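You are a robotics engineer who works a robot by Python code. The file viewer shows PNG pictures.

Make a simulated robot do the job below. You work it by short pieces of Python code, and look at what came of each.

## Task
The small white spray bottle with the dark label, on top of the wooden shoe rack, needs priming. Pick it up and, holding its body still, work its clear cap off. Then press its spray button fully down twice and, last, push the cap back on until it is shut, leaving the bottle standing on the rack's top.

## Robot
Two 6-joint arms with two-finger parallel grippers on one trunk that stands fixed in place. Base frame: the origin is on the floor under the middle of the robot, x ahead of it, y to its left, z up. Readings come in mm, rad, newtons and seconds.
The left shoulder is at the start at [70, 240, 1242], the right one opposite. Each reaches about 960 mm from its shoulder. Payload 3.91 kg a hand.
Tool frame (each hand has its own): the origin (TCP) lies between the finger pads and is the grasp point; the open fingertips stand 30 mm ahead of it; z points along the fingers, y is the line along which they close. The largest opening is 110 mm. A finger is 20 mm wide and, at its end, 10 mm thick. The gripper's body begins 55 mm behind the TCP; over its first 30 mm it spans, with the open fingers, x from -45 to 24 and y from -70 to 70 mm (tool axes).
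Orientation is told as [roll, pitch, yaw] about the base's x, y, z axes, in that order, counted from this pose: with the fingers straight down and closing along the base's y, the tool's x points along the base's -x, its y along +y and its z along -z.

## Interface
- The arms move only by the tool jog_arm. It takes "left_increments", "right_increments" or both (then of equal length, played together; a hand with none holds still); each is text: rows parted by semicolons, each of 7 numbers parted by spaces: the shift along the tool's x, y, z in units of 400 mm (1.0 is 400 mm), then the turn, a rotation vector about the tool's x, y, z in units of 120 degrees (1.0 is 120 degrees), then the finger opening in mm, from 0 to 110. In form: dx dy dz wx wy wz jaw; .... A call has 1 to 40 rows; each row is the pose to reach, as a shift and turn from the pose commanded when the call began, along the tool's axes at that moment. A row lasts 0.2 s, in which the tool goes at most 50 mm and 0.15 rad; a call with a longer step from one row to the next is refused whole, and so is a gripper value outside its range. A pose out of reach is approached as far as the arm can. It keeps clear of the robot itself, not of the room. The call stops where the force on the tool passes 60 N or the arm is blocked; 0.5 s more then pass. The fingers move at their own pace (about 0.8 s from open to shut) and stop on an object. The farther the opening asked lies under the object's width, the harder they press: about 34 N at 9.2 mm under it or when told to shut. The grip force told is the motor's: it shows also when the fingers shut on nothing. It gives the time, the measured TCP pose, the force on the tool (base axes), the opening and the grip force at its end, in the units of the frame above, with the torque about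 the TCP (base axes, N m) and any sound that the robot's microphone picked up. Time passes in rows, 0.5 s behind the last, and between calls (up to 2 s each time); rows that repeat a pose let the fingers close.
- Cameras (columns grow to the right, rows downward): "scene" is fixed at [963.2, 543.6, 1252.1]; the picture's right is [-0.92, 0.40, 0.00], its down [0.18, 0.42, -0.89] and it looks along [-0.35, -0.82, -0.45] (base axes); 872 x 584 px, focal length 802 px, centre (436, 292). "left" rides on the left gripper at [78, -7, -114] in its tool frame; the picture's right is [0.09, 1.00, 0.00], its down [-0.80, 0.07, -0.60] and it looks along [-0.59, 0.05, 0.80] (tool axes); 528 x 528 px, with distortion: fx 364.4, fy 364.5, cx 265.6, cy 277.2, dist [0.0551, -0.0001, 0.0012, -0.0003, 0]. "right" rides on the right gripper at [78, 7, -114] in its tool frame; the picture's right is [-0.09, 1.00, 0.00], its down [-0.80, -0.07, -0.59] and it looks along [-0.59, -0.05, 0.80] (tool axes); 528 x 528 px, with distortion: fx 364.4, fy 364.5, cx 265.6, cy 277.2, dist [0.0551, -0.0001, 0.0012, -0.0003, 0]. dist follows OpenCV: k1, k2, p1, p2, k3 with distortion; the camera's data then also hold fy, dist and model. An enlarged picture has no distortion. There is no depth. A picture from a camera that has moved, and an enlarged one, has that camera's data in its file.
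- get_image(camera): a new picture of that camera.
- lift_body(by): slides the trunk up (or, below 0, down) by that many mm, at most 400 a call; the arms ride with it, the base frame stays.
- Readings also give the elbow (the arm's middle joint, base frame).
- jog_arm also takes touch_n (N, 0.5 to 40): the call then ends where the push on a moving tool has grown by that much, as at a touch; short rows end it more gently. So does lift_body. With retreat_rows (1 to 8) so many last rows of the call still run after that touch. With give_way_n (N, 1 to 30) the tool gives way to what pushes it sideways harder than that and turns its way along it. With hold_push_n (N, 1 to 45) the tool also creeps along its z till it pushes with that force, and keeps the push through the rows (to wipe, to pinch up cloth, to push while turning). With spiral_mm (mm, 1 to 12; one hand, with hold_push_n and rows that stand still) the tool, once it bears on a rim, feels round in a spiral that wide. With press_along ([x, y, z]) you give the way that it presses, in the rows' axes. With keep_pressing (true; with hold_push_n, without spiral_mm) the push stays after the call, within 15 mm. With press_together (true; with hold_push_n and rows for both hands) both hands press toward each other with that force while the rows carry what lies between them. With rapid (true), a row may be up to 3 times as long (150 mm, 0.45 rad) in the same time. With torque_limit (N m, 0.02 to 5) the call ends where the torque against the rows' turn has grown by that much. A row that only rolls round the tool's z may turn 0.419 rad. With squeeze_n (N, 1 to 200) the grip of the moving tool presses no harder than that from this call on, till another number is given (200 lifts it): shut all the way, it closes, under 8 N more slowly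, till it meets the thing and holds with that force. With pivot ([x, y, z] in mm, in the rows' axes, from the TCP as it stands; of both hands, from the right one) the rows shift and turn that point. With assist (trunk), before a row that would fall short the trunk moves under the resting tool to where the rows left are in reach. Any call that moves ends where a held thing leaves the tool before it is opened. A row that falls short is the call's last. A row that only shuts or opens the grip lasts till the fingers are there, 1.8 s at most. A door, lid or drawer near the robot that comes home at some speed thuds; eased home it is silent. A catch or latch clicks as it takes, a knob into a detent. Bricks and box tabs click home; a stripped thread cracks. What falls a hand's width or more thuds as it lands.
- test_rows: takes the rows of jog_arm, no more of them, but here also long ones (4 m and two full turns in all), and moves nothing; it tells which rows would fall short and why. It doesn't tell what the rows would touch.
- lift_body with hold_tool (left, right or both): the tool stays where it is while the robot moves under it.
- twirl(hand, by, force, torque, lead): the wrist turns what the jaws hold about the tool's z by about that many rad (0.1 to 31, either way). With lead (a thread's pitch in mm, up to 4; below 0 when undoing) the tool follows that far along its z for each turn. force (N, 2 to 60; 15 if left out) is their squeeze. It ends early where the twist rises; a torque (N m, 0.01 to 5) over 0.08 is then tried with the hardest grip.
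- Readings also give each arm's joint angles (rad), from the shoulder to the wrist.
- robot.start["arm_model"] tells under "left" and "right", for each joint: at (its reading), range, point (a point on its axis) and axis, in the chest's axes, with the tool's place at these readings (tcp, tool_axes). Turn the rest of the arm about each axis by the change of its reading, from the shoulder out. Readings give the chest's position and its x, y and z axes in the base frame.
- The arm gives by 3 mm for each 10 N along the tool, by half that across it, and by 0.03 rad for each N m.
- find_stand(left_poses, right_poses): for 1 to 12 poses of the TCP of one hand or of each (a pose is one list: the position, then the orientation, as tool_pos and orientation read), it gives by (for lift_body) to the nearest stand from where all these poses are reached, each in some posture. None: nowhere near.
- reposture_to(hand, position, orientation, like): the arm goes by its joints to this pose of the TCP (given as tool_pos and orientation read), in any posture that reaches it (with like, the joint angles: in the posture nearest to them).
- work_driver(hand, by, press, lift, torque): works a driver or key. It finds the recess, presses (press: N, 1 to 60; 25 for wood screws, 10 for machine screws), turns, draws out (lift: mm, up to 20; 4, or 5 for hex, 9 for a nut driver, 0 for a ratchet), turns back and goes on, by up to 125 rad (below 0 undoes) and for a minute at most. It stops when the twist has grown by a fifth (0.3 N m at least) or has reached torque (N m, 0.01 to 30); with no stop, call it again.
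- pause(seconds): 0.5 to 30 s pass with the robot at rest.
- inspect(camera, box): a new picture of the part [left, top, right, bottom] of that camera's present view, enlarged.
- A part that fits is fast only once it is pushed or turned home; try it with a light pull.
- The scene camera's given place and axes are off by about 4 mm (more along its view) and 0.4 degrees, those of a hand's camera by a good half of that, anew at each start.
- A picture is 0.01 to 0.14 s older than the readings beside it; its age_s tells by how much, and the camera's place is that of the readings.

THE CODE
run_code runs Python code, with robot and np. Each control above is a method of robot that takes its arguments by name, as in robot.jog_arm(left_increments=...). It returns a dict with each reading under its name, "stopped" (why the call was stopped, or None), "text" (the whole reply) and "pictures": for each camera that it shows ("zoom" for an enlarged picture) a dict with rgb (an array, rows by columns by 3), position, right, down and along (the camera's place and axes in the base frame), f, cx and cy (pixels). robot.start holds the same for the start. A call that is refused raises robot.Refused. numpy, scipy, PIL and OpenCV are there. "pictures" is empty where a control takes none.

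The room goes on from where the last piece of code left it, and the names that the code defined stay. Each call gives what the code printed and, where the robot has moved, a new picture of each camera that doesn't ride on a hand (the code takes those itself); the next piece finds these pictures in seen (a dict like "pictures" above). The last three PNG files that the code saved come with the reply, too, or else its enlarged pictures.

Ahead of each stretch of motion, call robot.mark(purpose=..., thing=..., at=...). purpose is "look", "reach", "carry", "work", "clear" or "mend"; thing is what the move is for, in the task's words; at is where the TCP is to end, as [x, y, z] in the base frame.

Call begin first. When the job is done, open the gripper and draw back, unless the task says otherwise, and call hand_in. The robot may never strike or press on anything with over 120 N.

Request:
begin()

```text
The code runs in /workdir/runs/start0.
clock: 0.0
left_tool_pos: [724.0, 239.6, 919.4]
left_orientation: [0.002, 0.003, 0.0]
left_ft_force: [0.1, 0.3, 0.2]
left_moment: [-0.01, 0.01, -0.03]
left_grip_width: 109.9
left_finger_force: 0.1
left_joint angles: [0.829, 0.0, 0.0, 1.173, 0.0, -2.0, 0.0]
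left_elbow: [387.4, 239.1, 978.9]
right_tool_pos: [366.7, -386.3, 921.0]
right_orientation: [0.0, 0.001, 0.001]
right_ft_force: [-0.5, 0.3, 0.3]
right_moment: [0.01, -0.01, 0.0]
right_grip_width: 110.1
right_finger_force: 0.1
right_joint angles: [-0.058, 0.909, 0.0, 2.306, 1.011, -1.948, 0.606]
right_elbow: [77.5, -563.8, 994.1]
trunk travel left (down, up): [-737.0, 203.0]
chest position: [3.3, -0.9, 1242.6]
chest axes: [[1.0, 0.0004, -0.0028], [-0.0004, 1.0, 0.0011], [0.0028, -0.0011, 1.0]]
at 0 s; pictures: scene
```

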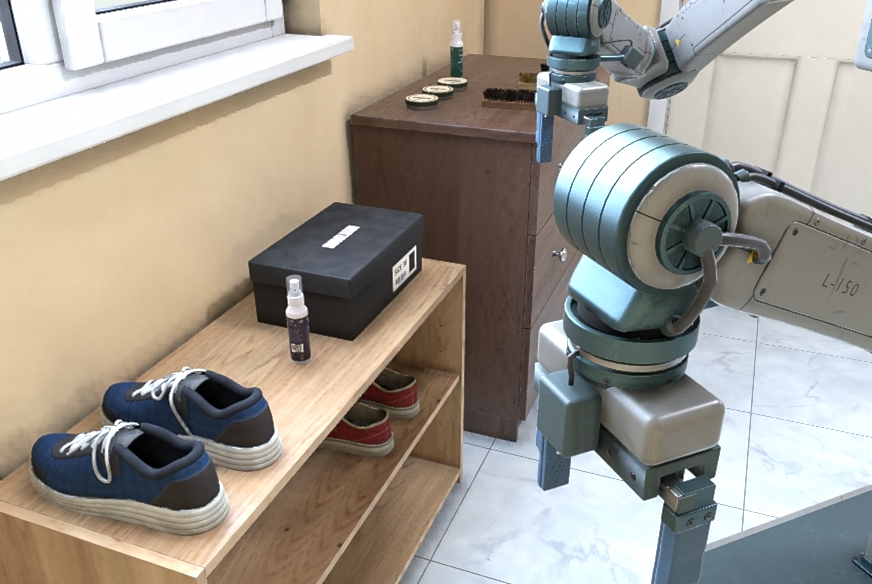

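```python
from PIL import Image
import json
print({k:(v if k not in('pictures',) else None) for k,v in robot.start.items()})
def save(p,name):
    Image.fromarray(p['rgb']).save(name)
def cam(p): return {k:v for k,v in p.items() if k!='rgb'}
r=robot.inspect(camera='scene',box=[240,260,360,380]); z=r['pictures']['zoom']; print(cam(z), z['rgb'].shape); save(z,'z0.png'); Z0=z
L0=robot.get_image(camera='left')['pictures']['left']; save(L0,'l0.png'); print(cam(L0))
R0=robot.get_image(camera='right')['pictures']['right']; save(R0,'r0.png'); print(cam(R0))
```

```text
{'stopped': None, 'text': 'clock: 0.0\nleft_tool_pos: [724.0, 239.6, 919.4]\nleft_orientation: [0.002, 0.003, 0.0]\nleft_ft_force: [0.1, 0.3, 0.2]\nleft_moment: [-0.01, 0.01, -0.03]\nleft_grip_width: 109.9\nleft_finger_force: 0.1\nleft_joint angles: [0.829, 0.0, 0.0, 1.173, 0.0, -2.0, 0.0]\nleft_elbow: [387.4, 239.1, 978.9]\nright_tool_pos: [366.7, -386.3, 921.0]\nright_orientation: [0.0, 0.001, 0.001]\nright_ft_force: [-0.5, 0.3, 0.3]\nright_moment: [0.01, -0.01, 0.0]\nright_grip_width: 110.1\nright_finger_force: 0.1\nright_joint angles: [-0.058, 0.909, 0.0, 2.306, 1.011, -1.948, 0.606]\nright_elbow: [77.5, -563.8, 994.1]\ntrunk travel left (down, up): [-737.0, 203.0]\nchest position: [3.3, -0.9, 1242.6]\nchest axes: [[1.0, 0.0004, -0.0028], [-0.0004, 1.0, 0.0011], [0.0028, -0.0011, 1.0]]', 'clock': 0.0, 'left_tool_pos': [724.0, 239.6, 919.4], 'left_orientation': [0.002, 0.003, 0.0], 'left_ft_force': [0.1, 0.3, 0.2], 'left_moment': [-0.01, 0.01, -0.03], 'left_grip_width': 109.9, 'left_finger_force': 0.1, 'left_joint angles': [0.829, 0.0, 0.0, 1.173, 0.0, -2.0, 0.0], 'left_elbow': [387.4, 239.1, 978.9], 'right_tool_pos': [366.7, -386.3, 921.0], 'right_orientation': [0.0, 0.001, 0.001], 'right_ft_force': [-0.5, 0.3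, 0.3], 'right_moment': [0.01, -0.01, 0.0], 'right_grip_width': 110.1, 'right_finger_force': 0.1, 'right_joint angles': [-0.058, 0.909, 0.0, 2.306, 1.011, -1.948, 0.606], 'right_elbow': [77.5, -563.8, 994.1], 'trunk travel left (down, up)': [-737.0, 203.0], 'chest position': [3.3, -0.9, 1242.6], 'chest axes': [[1.0, 0.0004, -0.0028], [-0.0004, 1.0, 0.0011], [0.0028, -0.0011, 1.0]], 'pictures': None, 'arm_model': {'left': {'at': [0.82886, 0.00017, 0.0, 1.17269, 0.0, -1.9998, 0.00017], 'range': [[-1.15192, 2.96706], [-0.40143, 2.56563], [0.0, 0.0], [0.03491, 2.51327], [-2.86234, 2.86234], [-2.00713, 2.00713], [-3.00197, 3.00197]], 'point': [[66.5, 167.1, 0.7], [66.5, 241.3, 0.6], [157.4, 241.2, -82.2], [383.0, 241.1, -260.8], [495.9, 241.1, -230.5], [718.1, 241.2, -127.7], [718.3, 241.2, -182.7]], 'axis': [[0.0, -1.0, 0.0011], [0.6736, 0.0008, 0.7391], [0.0, 0.0, 0.0], [0.0001, -1.0, 0.001], [-0.9075, -0.0005, -0.4202], [0.0, -1.0, 0.0011], [-0.0047, 0.0011, 1.0]], 'slides': [False, False, False, False, False, False, False], 'tcp': [719.0, 241.0, -317.7], 'tool_axes': [[-1.0, -0.0002, -0.0047], [-0.0002, 1.0, -0.0011], [0.0047, -0.0011, -1.0]]}, 'right': {'at': [-0.05777, 0.90949, 0.0, 2.3061, 1.01002, -1.94709, 0.60493], 'range': [[-1.15192, 2.96706], [-0.40143, 2.56563], [0.0, 0.0], [0.03491, 2.51327], [-2.86234, 2.86234], [-2.00713, 2.00713], [-3.00197, 3.00197]], 'point': [[66.5, -164.5, 1.1], [66.5, -238.7, 1.1], [62.3, -335.8, -74.2], [72.6, -562.5, -251.0], [173.4, -513.2, -218.2], [360.2, -383.5, -127.6], [360.5, -383.6, -182.6]], 'axis': [[0.0, -1.0, 0.0011], [-0.9985, 0.0001, 0.0549], [0.0, 0.0, 0.0], [0.0433, -0.6133, 0.7887], [0.7631, 0.5298, 0.3701], [0.5692, -0.8222, 0.0036], [0.0044, -0.0014, -1.0]], 'slides': [False, False, False, False, False, False, False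], 'tcp': [361.1, -383.8, -317.6], 'tool_axes': [[-1.0, -0.0005, -0.0044], [-0.0005, 1.0, -0.0014], [0.0044, -0.0014, -1.0]]}}}
{'position': array([ 963.2,  543.6, 1252.1]), 'right': array([-0.9177,  0.3972,  0.    ]), 'down': array([ 0.18  ,  0.4159, -0.8914]), 'along': array([-0.3541, -0.8181, -0.4532]), 'f': 3904.3, 'cx': 1097.9, 'cy': 155.7, 'age_s': 0.032} (584, 872, 3)
{'position': array([ 647. ,  230.5, 1034. ]), 'right': array([-0.0884,  0.9961,  0.0017]), 'down': array([0.8013, 0.07  , 0.5941]), 'along': array([ 0.5917,  0.0539, -0.8043]), 'f': 364.4, 'cx': 265.6, 'cy': 277.2, 'fy': 364.5, 'dist': array([ 0.0551, -0.0001,  0.0012, -0.0003,  0.    ]), 'model': 'radial', 'age_s': 0.024}
{'position': array([ 288.3, -378.2, 1034.9]), 'right': array([0.0874, 0.9962, 0.0017]), 'down': array([ 0.8021, -0.0714,  0.5929]), 'along': array([ 0.5908, -0.0503, -0.8052]), 'f': 364.4, 'cx': 265.6, 'cy': 277.2, 'fy': 364.5, 'dist': array([ 0.0551, -0.0001,  0.0012, -0.0003,  0.    ]), 'model': 'radial', 'age_s': 0.04}
at 0 s; pictures: z0.png, l0.png, r0.png
```

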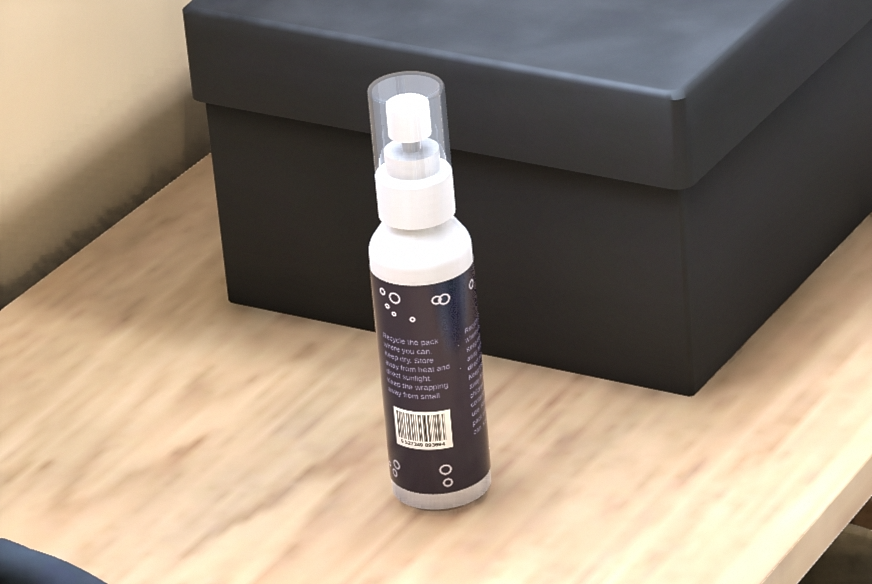

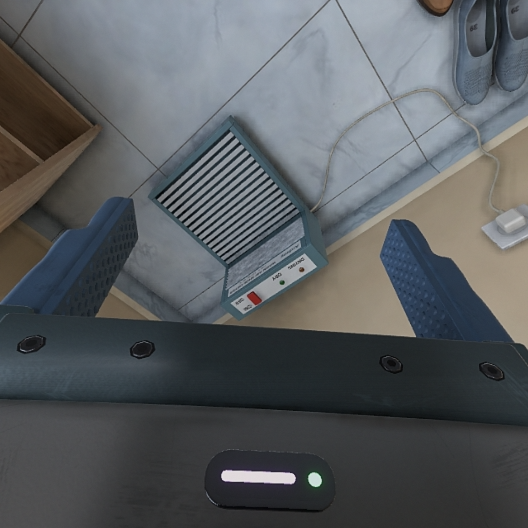

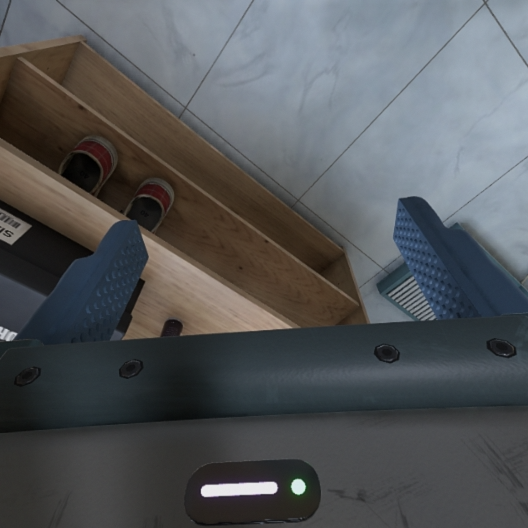

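```python
import cv2
from scipy.spatial.transform import Rotation as Rot
def ray(p,u,v):
    if 'dist' in p and p.get('dist') is not None:
        K=np.array([[p['f'],0,p['cx']],[0,p.get('fy',p['f']),p['cy']],[0,0,1.]])
        x,y=cv2.undistortPoints(np.array([[[u,v]]],float),K,np.array(p['dist'],float))[0,0]
    else:
        x=(u-p['cx'])/p['f']; y=(v-p['cy'])/p['f']
    d=np.array(p['along'])+x*np.array(p['right'])+y*np.array(p['down'])
    return np.array(p['position'],float), d/np.linalg.norm(d)
def proj(p,X):
    d=np.array(X,float)-np.array(p['position'])
    A=np.array([p['right'],p['down'],p['along']]).T
    c=np.linalg.solve(A,d)
    x,y=c[0]/c[2],c[1]/c[2]
    if p.get('dist') is not None:
        k1,k2,p1,p2,k3=p['dist']; r2=x*x+y*y; s=1+k1*r2+k2*r2*r2
        x,y=x*s+2*p1*x*y+p2*(r2+2*x*x), y*s+p1*(r2+2*y*y)+2*p2*x*y
    return np.array([p['cx']+p['f']*x,p['cy']+p.get('fy',p['f'])*y])
def tri(*rays):
    A=np.zeros((3,3));b=np.zeros(3)
    for o,d in rays:
        M=np.eye(3)-np.outer(d,d);A+=M;b+=M@o
    X=np.linalg.solve(A,b)
    return X,[np.linalg.norm(np.cross(X-o,d)) for o,d in rays]
def atz(p,u,v,z):
    o,d=ray(p,u,v); return o+d*(z-o[2])/d[2]
def zoom(c,box,name=None):
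    z=robot.inspect(camera=c,box=[int(b) for b in box])['pictures']['zoom']
    if name: save(z,name)
    return z
np.set_printoptions(precision=3,suppress=True,linewidth=160)
S0=robot.start['pictures']['scene']
ZR=zoom('right',[130,280,220,370],'a.png')
ZR2=zoom('right',[0,20,264,284],'b.png')
ZS=zoom('scene',[270,265,326,325],'c.png')
print(cam(ZR),cam(ZS))
```

```text
{'position': array([ 288.3, -378.2, 1034.9]), 'right': array([0.087, 0.996, 0.002]), 'down': array([ 0.802, -0.071,  0.593]), 'along': array([ 0.591, -0.05 , -0.805]), 'f': 2148.5, 'cx': 794.3, 'cy': -16.1, 'age_s': 0.04} {'position': array([ 963.2,  543.6, 1252.1]), 'right': array([-0.918,  0.397,  0.   ]), 'down': array([ 0.18 ,  0.416, -0.891]), 'along': array([-0.354, -0.818, -0.453]), 'f': 7808.7, 'cx': 1779.2, 'cy': 262.8, 'age_s': 0.032}
at 0 s; pictures: a.png, b.png, c.png
```

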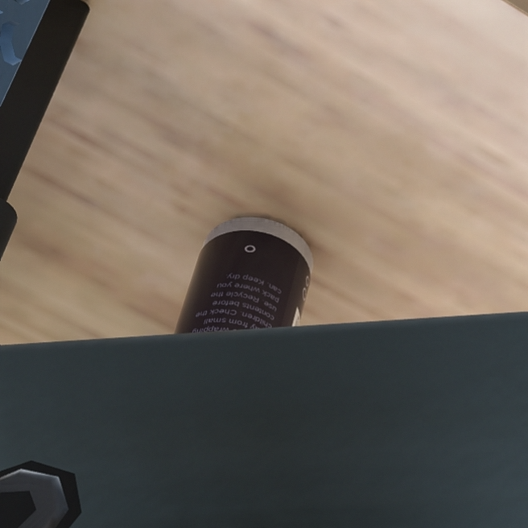

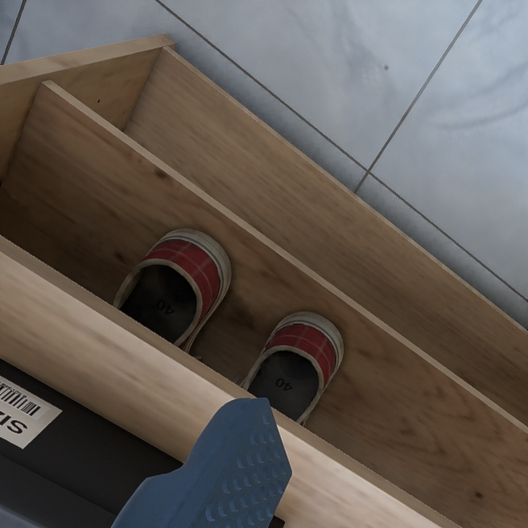

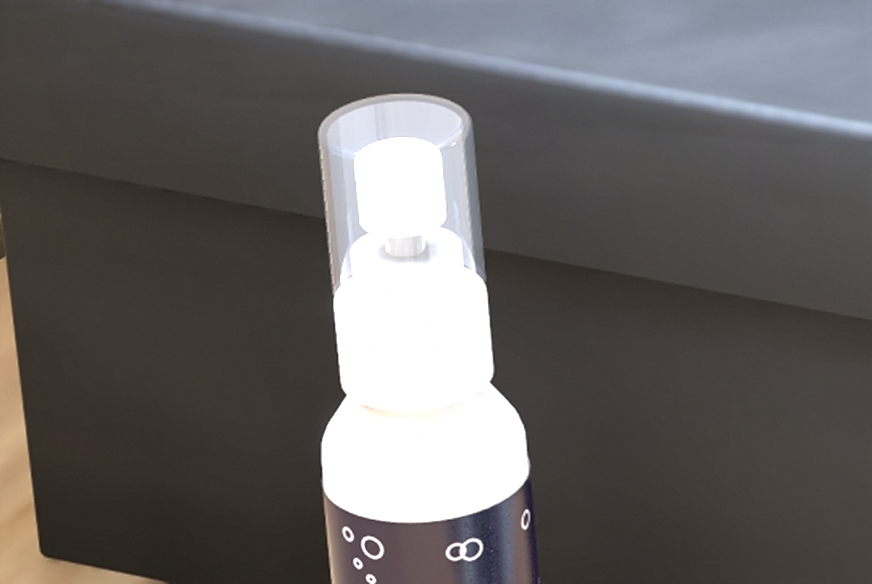

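```python
B,e=tri(ray(Z0,441.5,484),ray(ZR,259,255)); print(B,e)
dS=np.linalg.norm(B-Z0['position']); print(dS, np.linalg.norm(B-ZR['position']))
zt=B[2]
for n,(u,v) in dict(fr=(465,266),nearfr=(207,569),nearback=(0,503),boxb1=(257,321),boxb2=(353,340),boxb3=(422,268),heel1=(280,455),heel2=(228,515),heel1b=(250,470)).items():
    print(n,atz(S0,u,v,zt))
def height_on_axis(p,u,v,xy):
    o,d=ray(p,u,v)
    t=((np.array(xy)-o[:2])@d[:2])/(d[:2]@d[:2]); X=o+t*d
    return X
print('captop',height_on_axis(ZS,395,129,B[:2]))
print('btn top',height_on_axis(ZS,398,157,B[:2]))
print('collar top',height_on_axis(ZS,410,297,B[:2]))
print('collar bot',height_on_axis(ZS,417,375,B[:2]))
def wid(p,a,b,X):
    o,d1=ray(p,*a);_,d2=ray(p,*b); return np.linalg.norm(d1-d2)*np.linalg.norm(X-o)
print('body',wid(Z0,(392,487),(491,480),B), wid(ZS,(322,470),(530,455),B+[0,0,90]))
print('cap',wid(ZS,(318,135),(472,123),B+[0,0,140]),wid(ZS,(332,290),(486,278),B+[0,0,120]))
print('btn',wid(ZS,(356,190),(445,183),B+[0,0,140]))
print('box top',height_on_axis(S0,351,281,atz(S0,353,340,zt)[:2]))
```

```text
[ 721.587 -576.159  559.055] [np.float64(2.765806042054998), np.float64(2.765806042055471)]
1338.8606213128871 673.3155219751828
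fr [ 321.129 -791.195  559.055]
nearfr [ 935.864 -173.96   559.055]
nearback [1156.662 -388.251  559.055]
boxb1 [ 759.255 -729.477  559.055]
boxb2 [ 623.345 -597.917  559.055]
boxb3 [ 405.12  -817.147  559.055]
heel1 [ 811.227 -342.326  559.055]
heel2 [ 897.797 -252.774  559.055]
heel1b [ 855.234 -327.179  559.055]
captop [ 720.088 -575.833  704.747]
btn top [ 720.011 -575.817  699.746]
collar top [ 720.089 -575.834  674.514]
collar bot [ 720.083 -575.832  660.25 ]
body 32.95358181410252 33.54189726096788
cap 24.39843236482417 24.57930826918615
btn 14.104926544919762
box top [ 621.471 -597.355  671.033]
at 0 s; pictures: none, as the robot has not moved
```

```python
from scipy.optimize import least_squares
AM=robot.start['arm_model']
CH=np.array(robot.start['chest position']); CA=np.array(robot.start['chest axes']).T
def fk(h,q,ch=None,pts=False):
    m=AM[h]; ch=CH if ch is None else np.array(ch)
    R=np.eye(3); t=np.zeros(3); P=[]
    for i in range(7):
        a=np.array(m['axis'][i]); p=np.array(m['point'][i])
        P.append(ch+CA@(R@p+t))
        if np.linalg.norm(a)<.5: continue
        Ri=Rot.from_rotvec(a/np.linalg.norm(a)*(q[i]-m['at'][i])).as_matrix()
        t=R@(p-Ri@p)+t; R=R@Ri
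    X=ch+CA@(R@np.array(m['tcp'])+t); Rt=CA@R@np.array(m['tool_axes']).T
    return (X,Rt,P) if pts else (X,Rt)
RB=np.diag([-1.,1,-1])
def o2R(o): return Rot.from_euler('xyz',o).as_matrix()@RB
def R2o(R): return Rot.from_matrix(R@RB).as_euler('xyz')
IDX=[0,1,3,4,5,6]
def ik(h,X,R,q0,ch=None):
    rg=np.array(AM[h]['range'])[IDX]
    def f(v):
        q=np.zeros(7);q[IDX]=v
        x,r=fk(h,q,ch); return np.r_[(x-X)/200,Rot.from_matrix(r@R.T).as_rotvec()]
    s=least_squares(f,np.clip(np.array(q0)[IDX],rg[:,0]+1e-4,rg[:,1]-1e-4),bounds=(rg[:,0],rg[:,1]))
    q=np.zeros(7);q[IDX]=s.x
    return q,np.linalg.norm(s.fun)
def allik(h,X,R,ch,n=25):
    rg=np.array(AM[h]['range']); out=[]; g=np.random.default_rng(0)
    for i in range(n):
        q,e=ik(h,X,R,g.uniform(rg[:,0],rg[:,1]),ch)
        if e<1e-3 and not any(np.abs(q-o).max()<.05 for o in out): out.append(q)
    return out
def Rh(yaw,tilt=0,camup=True):
    y,t=np.radians(yaw),np.radians(tilt)
    z=np.array([np.cos(y)*np.cos(t),np.sin(y)*np.cos(t),-np.sin(t)])
    x=np.array([np.cos(y)*np.sin(t),np.sin(y)*np.sin(t),np.cos(t)])*(1 if camup else -1)
    return np.array([x,np.cross(z,x),z]).T
for h in('left','right'): print(fk(h,robot.start[h+'_joint angles']))
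for dz in(-200,-300,-400):
    ch=CH+[0,0,dz]
    for tilt in (0,12):
        print(dz,tilt,'pick',allik('right',np.array([721,-576,625]),Rh(-50,tilt),ch,12))
a=zoom('scene',[520,20,640,170],'a.png'); b=zoom('scene',[500,300,760,584],'b.png'); c=zoom('left',[0,180,160,340],'c.png')
```

```text
(array([721.339, 240.619, 923.347]), array([[-1.   , -0.   ,  0.002],
       [-0.   ,  1.   , -0.   ],
       [-0.002, -0.   , -1.   ]]))
(array([ 363.356, -384.037,  923.41 ]), array([[-1., -0.,  0.],
       [-0.,  1.,  0.],
       [-0.,  0., -1.]]))
-200 0 pick [array([0.433, 0.308, 0.   , 0.966, 1.679, 0.711, 1.798]), array([ 0.433,  0.308,  0.   ,  0.966, -1.463, -0.711, -1.343])]
-200 12 pick [array([0.424, 0.332, 0.   , 1.082, 2.141, 0.732, 1.395]), array([ 0.424,  0.332,  0.   ,  1.082, -1.   , -0.732, -1.746])]
-300 0 pick [array([0.413, 0.363, 0.   , 1.261, 2.03 , 0.772, 1.396]), array([ 0.413,  0.363,  0.   ,  1.261, -1.112, -0.771, -1.745])]
-300 12 pick [array([ 0.434,  0.387,  0.   ,  1.332, -0.744, -0.882, -2.04 ]), array([0.434, 0.387, 0.   , 1.332, 2.398, 0.883, 1.101])]
-400 0 pick [array([0.465, 0.416, 0.   , 1.452, 2.28 , 0.879, 1.101]), array([ 0.464,  0.416,  0.   ,  1.452, -0.862, -0.879, -2.04 ])]
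-400 12 pick [array([ 0.508,  0.438,  0.   ,  1.492, -0.579, -1.04 , -2.248]), array([0.508, 0.438, 0.   , 1.492, 2.562, 1.04 , 0.894])]
at 0 s; pictures: a.png, b.png, c.png
```

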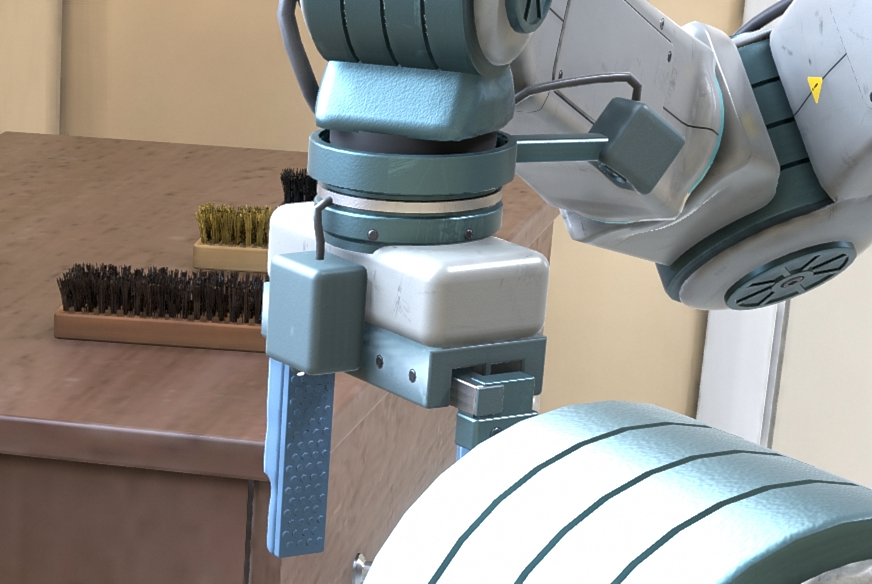

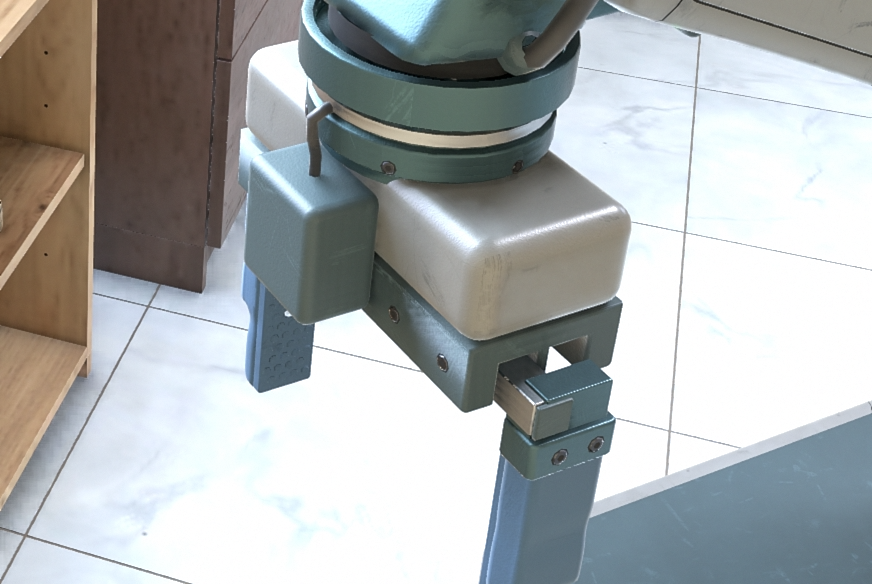

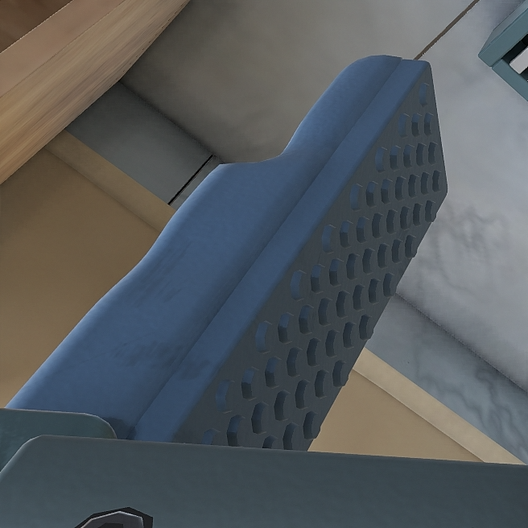

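```python
# finger profile (left) on plane x_tool=10
XL=np.array(robot.start['left_tool_pos']);RL=o2R(robot.start['left_orientation'])
def onplane(p,u,v,X0,n):
    o,d=ray(p,u,v); return o+d*((X0-o)@n)/(d@n)
for uv in [(430,62),(405,58),(360,58),(285,153),(220,165),(135,265),(105,295),(8,405),(172,440),(133,438)]:
    print(uv,RL.T@(onplane(c,*uv,XL+10*RL[:,0],RL[:,0])-XL))
def un(X): X=np.atleast_2d(X); return np.c_[(X[:,0]+X[:,1])/2**.5,(X[:,0]-X[:,1])/2**.5,X[:,2]]
def hand_pts(X,R,w):
    P=[]
    for s in(-1,1):
        for x in(-10,10):
            for z,t in((30,10),(0,15),(-50,18)):
                P+= [[x,s*w/2,z],[x,s*(w/2+t),z]]
        for x in(-28,28):
            for z in(-55,-110): P.append([x,s*70,z])
        P+=[[-45,s*18,-55],[-45,s*18,-95],[98,s*22,-100],[98,s*22,-140]]
        for x in(-60,60): P.append([x,s*55,-190])
    return X+np.array(P)@R.T
def boxdist(Q,lo,hi): return np.linalg.norm(np.maximum(0,np.maximum(np.array(lo)-Q,Q-np.array(hi))),axis=1).min()
def clear(X,R,w):
    Q=un(hand_pts(X,R,w))
    return [round(boxdist(Q,*b)) for b in (([-335,783,0],[545,1095,559]),([-295,858,559],[24,1060,675]),([285,800,559],[530,1095,680]),([-1200,640,0],[-340,1100,900]))]
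ch=CH+[0,0,-220]
Rp=Rh(-50); Xg=np.array([720.5,-576,634])-5*Rp[:,2]; Xpre=Xg-100*Rp[:,2]+[0,0,12]
q0=np.array(robot.start['right_joint angles'])
qpre,e=ik('right',Xpre,Rp,[0.433,0.308,0,0.966,-1.463,-0.711,-1.343],ch); print(qpre,e)
for s in np.linspace(0,1,11):
    X,R=fk('right',q0+(qpre-q0)*s,ch); print(round(s,1),X,R[:,2],clear(X,R,90))
print(ik('right',Xg,Rp,qpre,ch))
print('work R',allik('right',np.array([555,-86,720]),Rh(45),ch,15))
print('work L',allik('left',np.array([555,-70,780]),Rh(-80,0,False),ch,15))
print(robot.find_stand(right_poses=[list(Xg)+list(R2o(Rp))])['text'])
for uv in [(325,250),(528,120),(150,195),(232,118)]: print(atz(L0,*uv,0))
print(un(atz(S0,516,441,0)))
```

```text
(430, 62) [ 10.    -56.57   23.096]
(405, 58) [ 10.    -59.735  23.633]
(360, 58) [ 10.    -64.811  22.64 ]
(285, 153) [ 10.    -64.742  -1.105]
(220, 165) [ 10.    -70.021  -4.509]
(135, 265) [ 10.    -69.851 -22.923]
(105, 295) [ 10.    -70.169 -27.673]
(8, 405) [ 10.    -70.242 -42.489]
(172, 440) [ 10.    -56.56  -45.191]
(133, 438) [ 10.    -59.448 -45.246]
[ 0.205  0.234  0.     1.441 -1.271 -0.846 -1.677] 1.7467290993912212e-13
0.0 [ 363.356 -384.037  703.41 ] [ 0.  0. -1.] [238, 273, 367, 269]
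0.1 [ 417.029 -408.516  687.742] [ 0.172 -0.072 -0.983] [180, 221, 324, 266]
0.2 [ 463.329 -438.445  676.265] [ 0.311 -0.183 -0.933] [136, 162, 289, 266]
0.3 [ 501.196 -470.187  668.221] [ 0.41  -0.316 -0.856] [112, 110, 262, 260]
0.4 [ 531.014 -499.975  662.94 ] [ 0.472 -0.455 -0.755] [85, 68, 243, 261]
0.5 [ 554.354 -524.375  659.806] [ 0.505 -0.583 -0.636] [50, 37, 229, 267]
0.6 [ 573.543 -540.61   658.142] [ 0.52  -0.689 -0.504] [36, 23, 214, 276]
0.7 [ 591.139 -546.703  657.103] [ 0.531 -0.764 -0.366] [38, 20, 194, 292]
0.8 [ 609.403 -541.471  655.605] [ 0.551 -0.803 -0.23 ] [47, 28, 160, 324]
0.9 [ 629.862 -524.413  652.357] [ 0.587 -0.803 -0.104] [57, 20, 130, 348]
1.0 [ 653.007 -495.565  646.   ] [ 0.643 -0.766  0.   ] [48, 36, 106, 386]
(array([ 0.405,  0.32 ,  0.   ,  1.088, -1.341, -0.728, -1.486]), np.float64(3.5442862171037834e-12))
work R [array([-0.033, -0.066,  0.   ,  1.96 ,  1.182, -0.869,  2.043]), array([-0.033, -0.065,  0.   ,  1.959, -1.959,  0.869, -1.099])]
work L [array([ 0.249, -0.342,  0.   ,  1.741, -1.977,  1.468,  1.982]), array([ 0.25 , -0.341,  0.   ,  1.741,  1.165, -1.468, -1.159])]
solution.py:74: UserWarning: Gimbal lock detected. Setting third angle to zero since it is not possible to uniquely determine all angles.
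by: -400.0
[1277.865  487.468    0.   ]
[839.416 936.772   0.   ]
[1132.191  -72.973    0.   ]
[893.428 164.955   0.   ]
[[-527.747  710.343    0.   ]]
at 0 s; pictures: scene
```

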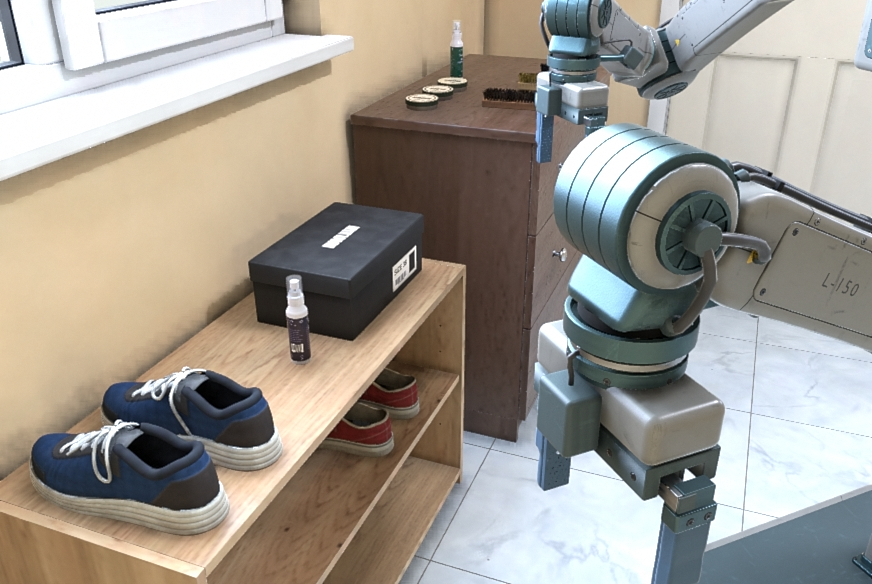

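```python
import warnings; warnings.filterwarnings('ignore')
def P6(X,R): return [float(v) for v in X]+[float(v) for v in R2o(R)]
print(R2o(Rp), np.abs(o2R(R2o(Rp))-Rp).max())
for dz in (0,100,150,200,250,300,350,400):
    print(dz,robot.find_stand(right_poses=[P6(Xg+[0,0,dz],Rp)])['text'], robot.find_stand(right_poses=[P6(Xpre+[0,0,dz],Rp)])['text'], robot.find_stand(right_poses=[P6([555,-60,720+dz],Rh(45))],left_poses=[P6([555,-45,780+dz],Rh(-80,0,False))])['text'])
def rows(X0,R0,poses):
    out=[]
    for X,R,w in poses:
        d=R0.T@(np.array(X)-X0)/400; rv=Rot.from_matrix(R0.T@R).as_rotvec()/np.radians(120)
        out.append(' '.join('%.6f'%v for v in np.r_[d,rv])+' %.1f'%w)
    return '; '.join(out)
XR=np.array(robot.start['right_tool_pos']);RR=o2R(robot.start['right_orientation'])
qpre,e=ik('right',Xpre+[0,0,280],Rp,qpre,CH)
ps=[(*fk('right',q0+(qpre-q0)*s,CH),80) for s in np.linspace(0,1,25)[1:]]+[(Xg+[0,0,280],Rp,80)]
print(robot.test_rows(right_increments=rows(XR,RR,ps))['text'])
```

```text
[-2.269  1.571  0.   ] 2.220446049250313e-16
0 by: -400.0 by: -200.0 by: -100.0
100 by: -300.0 by: -100.0 by: 0.0
150 by: -200.0 by: -100.0 by: 100.0
200 by: -200.0 by: 0.0 by: 100.0
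250 by: -100.0 by: 0.0 by: 200.0
300 by: -100.0 by: 0.0 by: 200.0
350 by: 0.0 by: 0.0 by: -200.0
400 by: 0.0 by: 0.0 by: -200.0
every row is in reach
at 0 s; pictures: scene
```

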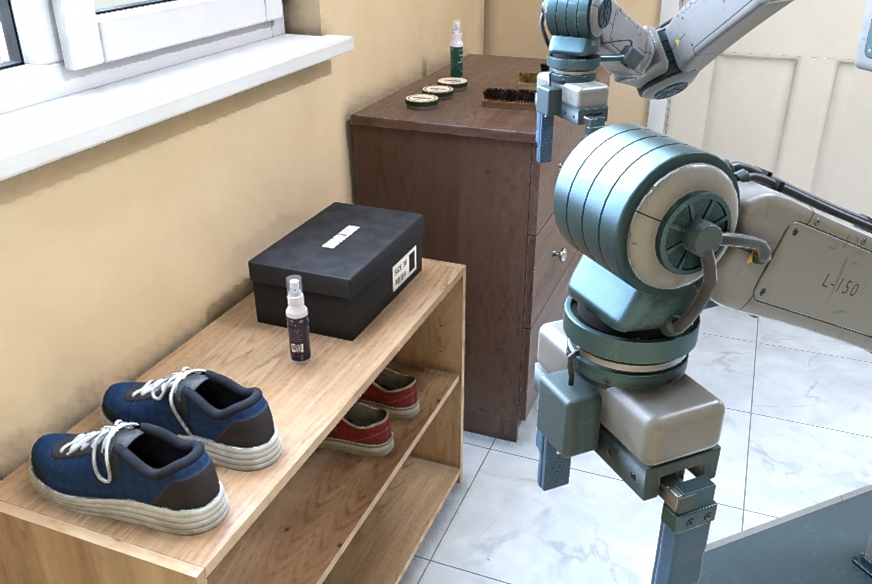

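```python
from scipy.spatial.transform import Slerp
def sl(R0,R1,s): return R0@Rot.from_rotvec(Rot.from_matrix(R0.T@R1).as_rotvec()*s).as_matrix()
def ease(n,a=0.2):
    t=(np.arange(n)+.5)/n; v=np.minimum(1,np.minimum(t,1-t)/a); return np.cumsum(v)/v.sum()
def line(X0,R0,X1,R1,w0,w1,n=None,v=40,om=0.135):
    X0=np.array(X0,float);X1=np.array(X1,float)
    if n is None: n=max(2,int(np.ceil(max(np.linalg.norm(X1-X0)/v,Rot.from_matrix(R0.T@R1).magnitude()/om)/0.8)))
    return [(X0+(X1-X0)*s,sl(R0,R1,s),w0+(w1-w0)*s) for s in ease(n)]
DZ=np.array([0,0,-280.]); ch=CH+DZ
Xpre=Xg-100*Rp[:,2]+[0,0,6]
ps=line(XR+DZ,RR,Xpre,Rp,110,70)
q=q0
for X,R,w in ps:
    q,e=ik('right',X,R,q,ch); print(X,q,round(e,3),clear(X,R,w))
print(robot.test_rows(right_increments=rows(XR+DZ,RR,ps+[(Xg,Rp,70)]))['text'])
qa,_=ik('right',Xg+[0,0,35]-40*Rp[:,2],Rp,q,ch)
for W,yr,yl in (([580,-50,660],45,-75),([600,-30,640],45,-70),([620,-50,640],40,-80)):
    qb,e=ik('right',np.array(W),Rh(yr),[0,0,0,1.9,-1.9,.87,-1.1],ch); ql,e2=ik('left',np.array(W)+[0,0,60]-15*Rh(yl)[:,2],Rh(yl,0,False),[.25,-.3,0,1.7,1.16,-1.4,-1.16],ch)
    print(W,qa,qb,e,ql,e2,proj(S0,np.array(W)+[0,0,60]))
    for s in np.linspace(0,1,7):
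        X,R=fk('right',qa+(qb-qa)*s,ch); print('   ',X,np.degrees(np.arccos(R[2,0])).round(1),clear(X,R,33),un(X))
```

```text
[ 368.253 -386.893  640.995] [-0.042  0.883  0.     2.288  0.986 -1.976  0.571] 0.0 [203, 255, 354, 269]
[ 372.911 -388.67   640.978] [-0.026  0.861  0.     2.277  0.956 -2.007  0.522] 0.016 [198, 251, 349, 272]
[ 380.674 -391.633  640.951] [-0.021  0.861  0.     2.264  0.929 -2.007  0.454] 0.061 [189, 244, 341, 277]
[ 391.542 -395.781  640.913] [-0.014  0.856  0.     2.249  0.881 -2.007  0.355] 0.122 [178, 234, 327, 286]
[ 405.516 -401.114  640.864] [-0.006  0.84   0.     2.23   0.798 -2.007  0.215] 0.195 [165, 222, 311, 296]
[ 420.421 -406.802  640.812] [ 0.004  0.802  0.     2.211  0.673 -2.007  0.044] 0.265 [152, 210, 292, 302]
[ 435.327 -412.49   640.76 ] [ 0.018  0.714  0.     2.188  0.459 -2.007 -0.185] 0.32 [140, 194, 272, 311]
[ 450.232 -418.179  640.708] [ 0.116  0.206  0.     2.089 -0.553 -2.007 -0.873] 0.291 [129, 179, 254, 321]
[ 465.138 -423.867  640.656] [ 0.166  0.181  0.     2.03  -0.656 -2.007 -1.024] 0.213 [119, 164, 239, 333]
[ 480.043 -429.556  640.604] [ 0.21   0.176  0.     1.977 -0.716 -2.007 -1.146] 0.128 [110, 150, 223, 346]
[ 494.948 -435.244  640.552] [ 0.249  0.177  0.     1.929 -0.756 -2.007 -1.254] 0.036 [103, 137, 207, 348]
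[ 509.854 -440.933  640.5  ] [ 0.263  0.164  0.     1.888 -0.817 -1.94  -1.349] 0.0 [97, 126, 192, 348]
[ 524.759 -446.621  640.448] [ 0.259  0.147  0.     1.852 -0.884 -1.831 -1.429] 0.0 [90, 115, 177, 349]
[ 539.664 -452.31   640.396] [ 0.254  0.138  0.     1.818 -0.939 -1.722 -1.497] 0.0 [85, 107, 164, 351]
[ 554.57  -457.998  640.344] [ 0.248  0.136  0.     1.785 -0.983 -1.613 -1.557] 0.0 [82, 102, 152, 355]
[ 569.475 -463.686  640.292] [ 0.241  0.14   0.     1.752 -1.02  -1.504 -1.611] 0.0 [70, 100, 142, 359]
[ 584.38  -469.375  640.24 ] [ 0.234  0.151  0.     1.721 -1.05  -1.395 -1.66 ] 0.0 [60, 98, 132, 365]
[ 599.286 -475.063  640.188] [ 0.227  0.167  0.     1.69  -1.074 -1.287 -1.706] 0.0 [55, 88, 124, 371]
[ 614.191 -480.752  640.136] [ 0.222  0.188  0.     1.658 -1.094 -1.179 -1.75 ] 0.0 [57, 71, 118, 379]
[ 628.165 -486.085  640.087] [ 0.219  0.211  0.     1.628 -1.109 -1.077 -1.788] 0.0 [62, 57, 112, 381]
[ 639.034 -490.232  640.049] [ 0.217  0.232  0.     1.604 -1.119 -0.997 -1.817] 0.0 [54, 48, 109, 383]
[ 646.797 -493.195  640.022] [ 0.218  0.247  0.     1.586 -1.126 -0.939 -1.837] 0.0 [48, 45, 107, 385]
[ 651.455 -494.973  640.005] [ 0.218  0.257  0.     1.575 -1.13  -0.904 -1.849] 0.0 [44, 44, 106, 386]
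[ 653.007 -495.565  640.   ] [ 0.218  0.26   0.     1.571 -1.131 -0.893 -1.853] 0.0 [43, 45, 106, 386]
right hand would fall short: row 3, 4, 5, 6, 7, 8, 9, 10, 11, 12, 13, 14, 15, 16, 17, 18, 19, 20, 21, 22, 23, 24, 25 (row 3: joint 5 at its end (1 is at the shoulder); short by 10.0 mm and 0.087 rad; another posture of the arm reaches the last pose; with assist the robot looks for a place from which the rows are in reach)
[580, -50, 660] [ 0.333  0.341  0.     1.463 -1.036 -0.86  -1.879] [ 0.024 -0.175  0.     1.887 -2.041  0.891 -1.134] 5.612988975085527e-11 [ 0.264 -0.255  0.     1.748  1.208 -1.379 -1.127] 7.064219568068808e-16 [543.806 439.422]
    [ 691.575 -541.528  669.   ] nan [65, 50, 104, 381] [[106.099 871.935 669.   ]]
    [ 710.448 -454.191  684.299] 8.7 [72, 106, 60, 425] [[181.201 823.524 684.299]]
    [ 711.493 -360.415  695.238] 14.2 [95, 178, 27, 443] [[248.25  757.953 695.238]]
    [ 695.891 -267.356  698.893] 16.1 [127, 251, 80, 464] [[303.02  681.119 698.893]]
    [ 666.511 -181.465  693.806] 14.3 [171, 311, 159, 488] [[342.979 599.61  693.806]]
    [ 626.844 -107.863  680.204] 8.8 [223, 357, 222, 515] [[366.975 519.517 680.204]]
    [580. -50. 660.] nan [277, 392, 285, 543] [[374.767 445.477 660.   ]]
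[600, -30, 640] [ 0.333  0.341  0.     1.463 -1.036 -0.86  -1.879] [ 0.059 -0.214  0.     1.782 -2.027  0.863 -1.219] 8.328124159845991e-10 [ 0.254 -0.207  0.     1.713  1.228 -1.279 -1.159] 5.3634134990834465e-15 [535.785 470.065]
    [ 691.575 -541.528  669.   ] nan [65, 50, 104, 381] [[106.099 871.935 669.   ]]
    [ 713.171 -454.207  677.431] 7.7 [66, 106, 57, 429] [[183.115 825.462 677.431]]
    [ 718.258 -359.743  682.34 ] 12.5 [85, 180, 18, 451] [[253.508 762.262 682.34 ]]
    [ 707.242 -264.597  681.434] 14.2 [114, 255, 72, 476] [[312.997 687.194 681.434]]
    [ 682.04  -174.807  673.633] 12.6 [158, 318, 155, 505] [[358.668 605.882 673.633]]
    [645.365 -95.395 659.248] 7.8 [213, 365, 219, 537] [[388.887 523.796 659.248]]
    [600. -30. 640.] nan [273, 404, 285, 570] [[403.051 445.477 640.   ]]
[620, -50, 640] [ 0.333  0.341  0.     1.463 -1.036 -0.86  -1.879] [ 0.081 -0.187  0.     1.762 -2.05   0.773 -1.181] 4.475355761493089e-13 [ 0.384 -0.2    0.     1.527  1.312 -1.398 -1.225] 4.2857053972140796e-11 [510.093 463.722]
    [ 691.575 -541.528  669.   ] nan [65, 50, 104, 381] [[106.099 871.935 669.   ]]
    [ 712.579 -459.011  678.776] 7.8 [67, 103, 57, 428] [[179.3   828.44  678.776]]
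    [ 719.02  -369.494  684.455] 12.7 [82, 172, 13, 449] [[247.152 769.696 684.455]]
    [ 711.184 -278.749  683.798] 14.4 [109, 246, 59, 473] [[305.778 699.989 683.798]]
    [ 690.6   -192.297  675.758] 12.7 [147, 305, 136, 501] [[352.354 624.303 675.758]]
    [ 659.456 -114.863  660.621] 7.9 [196, 355, 200, 531] [[385.085 547.526 660.621]]
    [620. -50. 640.] nan [250, 392, 261, 564] [[403.051 473.762 640.   ]]
at 0 s; pictures: scene
```

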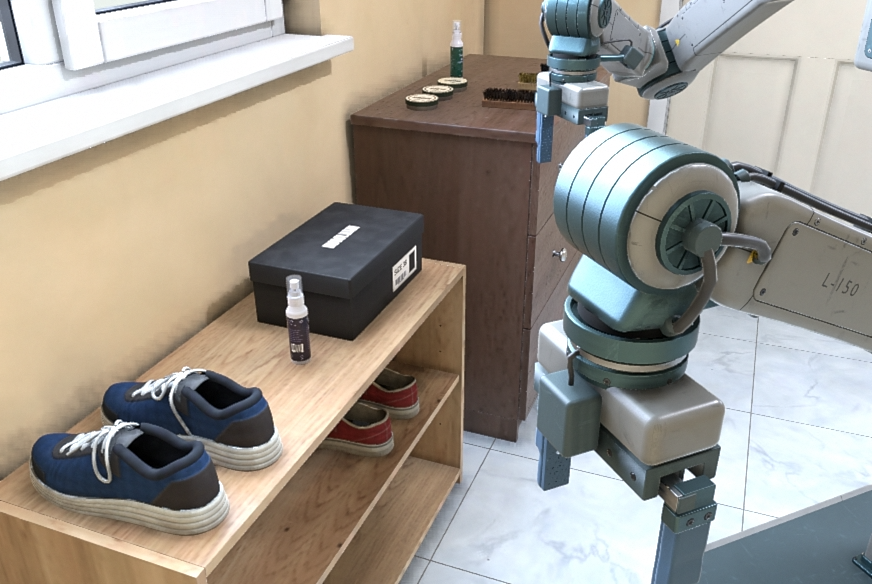

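```python
def jpath(h,X0,R0,qa,X1,R1,qb,ch,w0,w1,n,blend=1.0):
    # orientation from joint interpolation, position blended toward a straight line
    xa,ra=fk(h,qa,ch); xb,rb=fk(h,qb,ch); out=[]
    for s in ease(n):
        x,r=fk(h,qa+(qb-qa)*s,ch)
        x=x+(1-s)*(X0-xa)+s*(X1-xb); r=r@sl(ra.T@R0,rb.T@R1,s)
        out.append((blend*(X0+(X1-X0)*s)+(1-blend)*x,r,w0+(w1-w0)*s))
    return out
def steps(X0,R0,ps):
    a=[(X0,R0,0)]+list(ps)
    return max(np.linalg.norm(p[0]-o[0]) for o,p in zip(a,a[1:])),max(Rot.from_matrix(o[1].T@p[1]).magnitude() for o,p in zip(a,a[1:]))
qpre,_=ik('right',Xpre,Rp,[.218,.26,0,1.571,-1.131,-.893,-1.853],ch)
ps=jpath('right',XR+DZ,RR,q0,Xpre,Rp,qpre,ch,110,70,25)
print(steps(XR+DZ,RR,ps))
q=q0
for X,R,w in ps[::2]:
    q,e=ik('right',X,R,q,ch); print(X,q,round(e,3),clear(X,R,w))
print(robot.test_rows(right_increments=rows(XR+DZ,RR,ps+[(Xg,Rp,70)]))['text'])
```

```text
(np.float64(15.322514781766374), 0.18293564265492215)
[ 368.132 -386.846  640.995] [-0.055  0.903  0.     2.293  0.996 -1.941  0.583] 0.0 [203, 256, 355, 268]
[ 379.584 -391.217  640.955] [-0.065  0.914  0.     2.297  0.94  -1.881  0.526] 0.0 [190, 248, 349, 266]
[ 402.488 -399.958  640.875] [-0.073  0.896  0.     2.3    0.793 -1.806  0.389] 0.0 [166, 229, 334, 265]
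[ 431.119 -410.885  640.775] [-0.062  0.808  0.     2.291  0.555 -1.767  0.162] 0.0 [143, 197, 314, 270]
[ 459.75  -421.811  640.675] [-0.036  0.68   0.     2.262  0.282 -1.734 -0.127] 0.0 [128, 169, 290, 270]
[ 488.381 -432.738  640.575] [-0.006  0.546  0.     2.208  0.006 -1.66  -0.444] 0.0 [118, 145, 260, 278]
[ 517.011 -443.664  640.475] [ 0.027  0.43   0.     2.129 -0.245 -1.542 -0.747] 0.0 [111, 123, 231, 295]
[ 545.642 -454.591  640.375] [ 0.062  0.344  0.     2.031 -0.465 -1.399 -1.02 ] 0.0 [77, 108, 202, 311]
[ 574.273 -465.517  640.275] [ 0.1    0.289  0.     1.916 -0.661 -1.254 -1.262] 0.0 [47, 102, 171, 334]
[ 602.904 -476.444  640.175] [ 0.141  0.261  0.     1.793 -0.841 -1.116 -1.484] 0.0 [39, 78, 140, 364]
[ 630.103 -486.824  640.08 ] [ 0.183  0.254  0.     1.672 -1.001 -0.993 -1.686] 0.0 [55, 52, 117, 373]
[ 647.281 -493.38   640.02 ] [ 0.209  0.258  0.     1.596 -1.099 -0.918 -1.811] 0.0 [49, 44, 108, 383]
[ 653.007 -495.565  640.   ] [ 0.218  0.26   0.     1.571 -1.131 -0.893 -1.853] 0.0 [43, 45, 106, 386]
every row is in reach
at 0 s; pictures: scene
```

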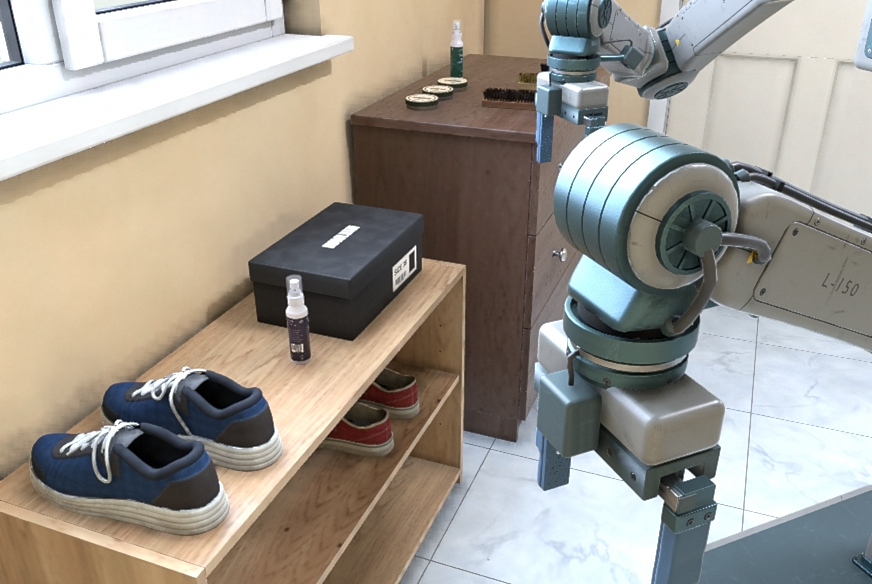

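```python
ST={}; CMD={}
def upd(r):
    for k,v in r.items():
        if k not in('pictures','text'): ST[k]=v
    return r
def pose(h): return np.array(ST[h+'_tool_pos'],float),o2R(ST[h+'_orientation'])
def sync(h): CMD[h]=pose(h)
def go(left=None,right=None,show=True,**kw):
    a={}
    for h,p in(('left',left),('right',right)):
        if p: a[h+'_increments']=rows(*CMD[h],p)
    r=upd(robot.jog_arm(**a,**kw))
    for h,p in(('left',left),('right',right)):
        if p:
            if r['stopped']: sync(h)
            else: CMD[h]=(np.array(p[-1][0],float),p[-1][1])
    if show: print('stopped:',r['stopped']); print(r['text'])
    return r
def mark(p,t,X): robot.mark(purpose=p,thing=t,at=[float(v) for v in X])
def pic(c,name=None):
    p=robot.get_image(camera=c)['pictures'][c]
    if name: save(p,name)
    return p
upd(robot.start)
mark('reach','small white spray bottle',Xg)
r=upd(robot.lift_body(by=-280)); print(r['text'])
sync('left');sync('right')
ch=np.array(ST['chest position'])
ps=jpath('right',*CMD['right'],np.array(ST['right_joint angles']),Xpre,Rp,qpre,ch,110,70,32)
print(steps(*CMD['right'],ps))
r=go(right=ps)
R1=pic('right','r1.png'); print(cam(R1)); print(Xpre,Rot.from_matrix(pose('right')[1]@Rp.T).as_rotvec())
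```

```text
clock: 3.8
left_tool_pos: [724.4, 238.6, 640.3]
left_orientation: [0.002, 0.003, 0.0]
left_ft_force: [-1.3, 0.1, 0.0]
left_moment: [-0.01, -0.01, -0.01]
left_grip_width: 109.9
left_finger_force: 0.1
left_joint angles: [0.831, 0.0, 0.0, 1.171, -0.002, -2.0, 0.0]
left_elbow: [387.4, 239.3, 700.7]
right_tool_pos: [366.4, -384.8, 643.4]
right_orientation: [0.001, 0.001, 0.001]
right_ft_force: [-0.6, -0.3, -0.7]
right_moment: [-0.01, -0.02, 0.0]
right_grip_width: 110.1
right_finger_force: 0.1
right_joint angles: [-0.056, 0.913, 0.0, 2.306, 1.014, -1.948, 0.606]
right_elbow: [76.2, -565.1, 711.2]
trunk travel left (down, up): [-457.0, 483.0]
chest position: [2.5, -1.9, 962.1]
chest axes: [[1.0, 0.0, -0.0031], [0.0, 1.0, 0.0011], [0.0031, -0.0011, 1.0]]
(np.float64(11.991622001876452), 0.14426267987835786)
stopped: None
clock: 11.4
left_tool_pos: [723.5, 239.1, 639.3]
left_orientation: [0.002, 0.003, 0.0]
left_ft_force: [0.4, 0.0, 0.8]
left_moment: [-0.02, -0.01, -0.01]
left_grip_width: 109.9
left_finger_force: 0.0
left_joint angles: [0.829, 0.0, 0.0, 1.171, -0.002, -1.998, 0.0]
left_elbow: [387.0, 240.6, 702.8]
right_tool_pos: [652.8, -494.3, 638.2]
right_orientation: [-2.93, 1.566, -0.662]
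right_ft_force: [-0.9, 0.3, -0.2]
right_moment: [-0.04, 0.0, 0.0]
right_grip_width: 70.9
right_finger_force: 0.0
right_joint angles: [0.211, 0.258, 0.0, 1.583, -1.134, -0.897, -1.852]
right_elbow: [172.2, -343.3, 579.5]
right joints allow a turn about the tool's z of: [4.887, -1.047]
trunk travel left (down, up): [-457.0, 483.0]
chest position: [3.7, 0.3, 962.3]
chest axes: [[1.0, 0.0, -0.0033], [0.0, 1.0, 0.0005], [0.0033, -0.0005, 1.0]]
{'position': array([ 574.8, -410.9,  715.5]), 'right': array([-0.764, -0.639, -0.087]), 'down': array([-0.327,  0.5  , -0.802]), 'along': array([ 0.556, -0.584, -0.591]), 'f': 364.4, 'cx': 265.6, 'cy': 277.2, 'fy': 364.5, 'dist': array([ 0.055, -0.   ,  0.001, -0.   ,  0.   ]), 'model': 'radial', 'age_s': 0.026}
[ 653.007 -495.565  640.   ] [-0.003 -0.004 -0.001]
at 11 s; pictures: scene, r1.png
```

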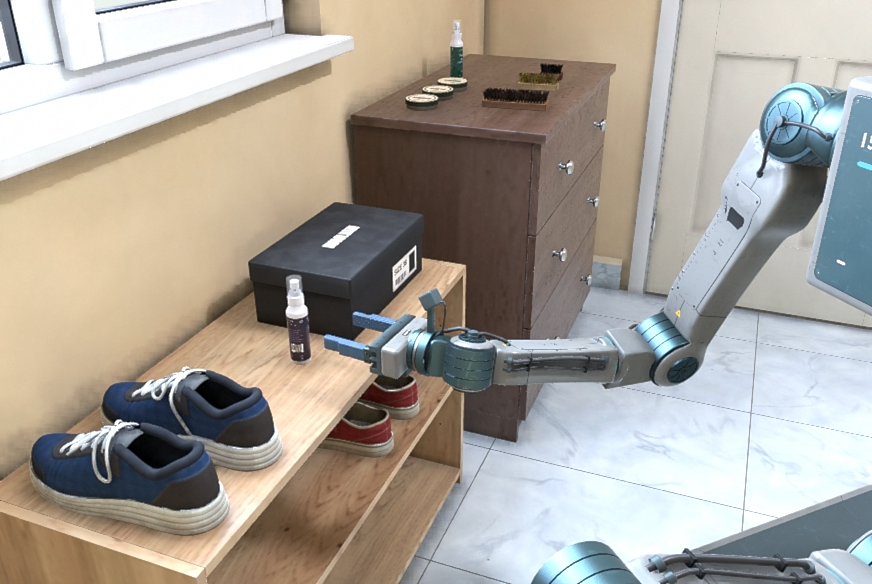

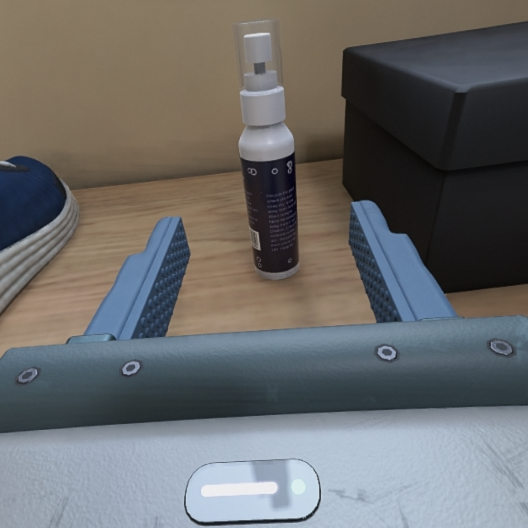

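```python
A1=zoom('right',[190,10,340,160],'a.png'); A2=zoom('right',[205,150,345,290],'b.png'); A3=zoom('scene',[270,260,450,380],'c.png')
```

```text
at 11 s; pictures: a.png, b.png, c.png
```

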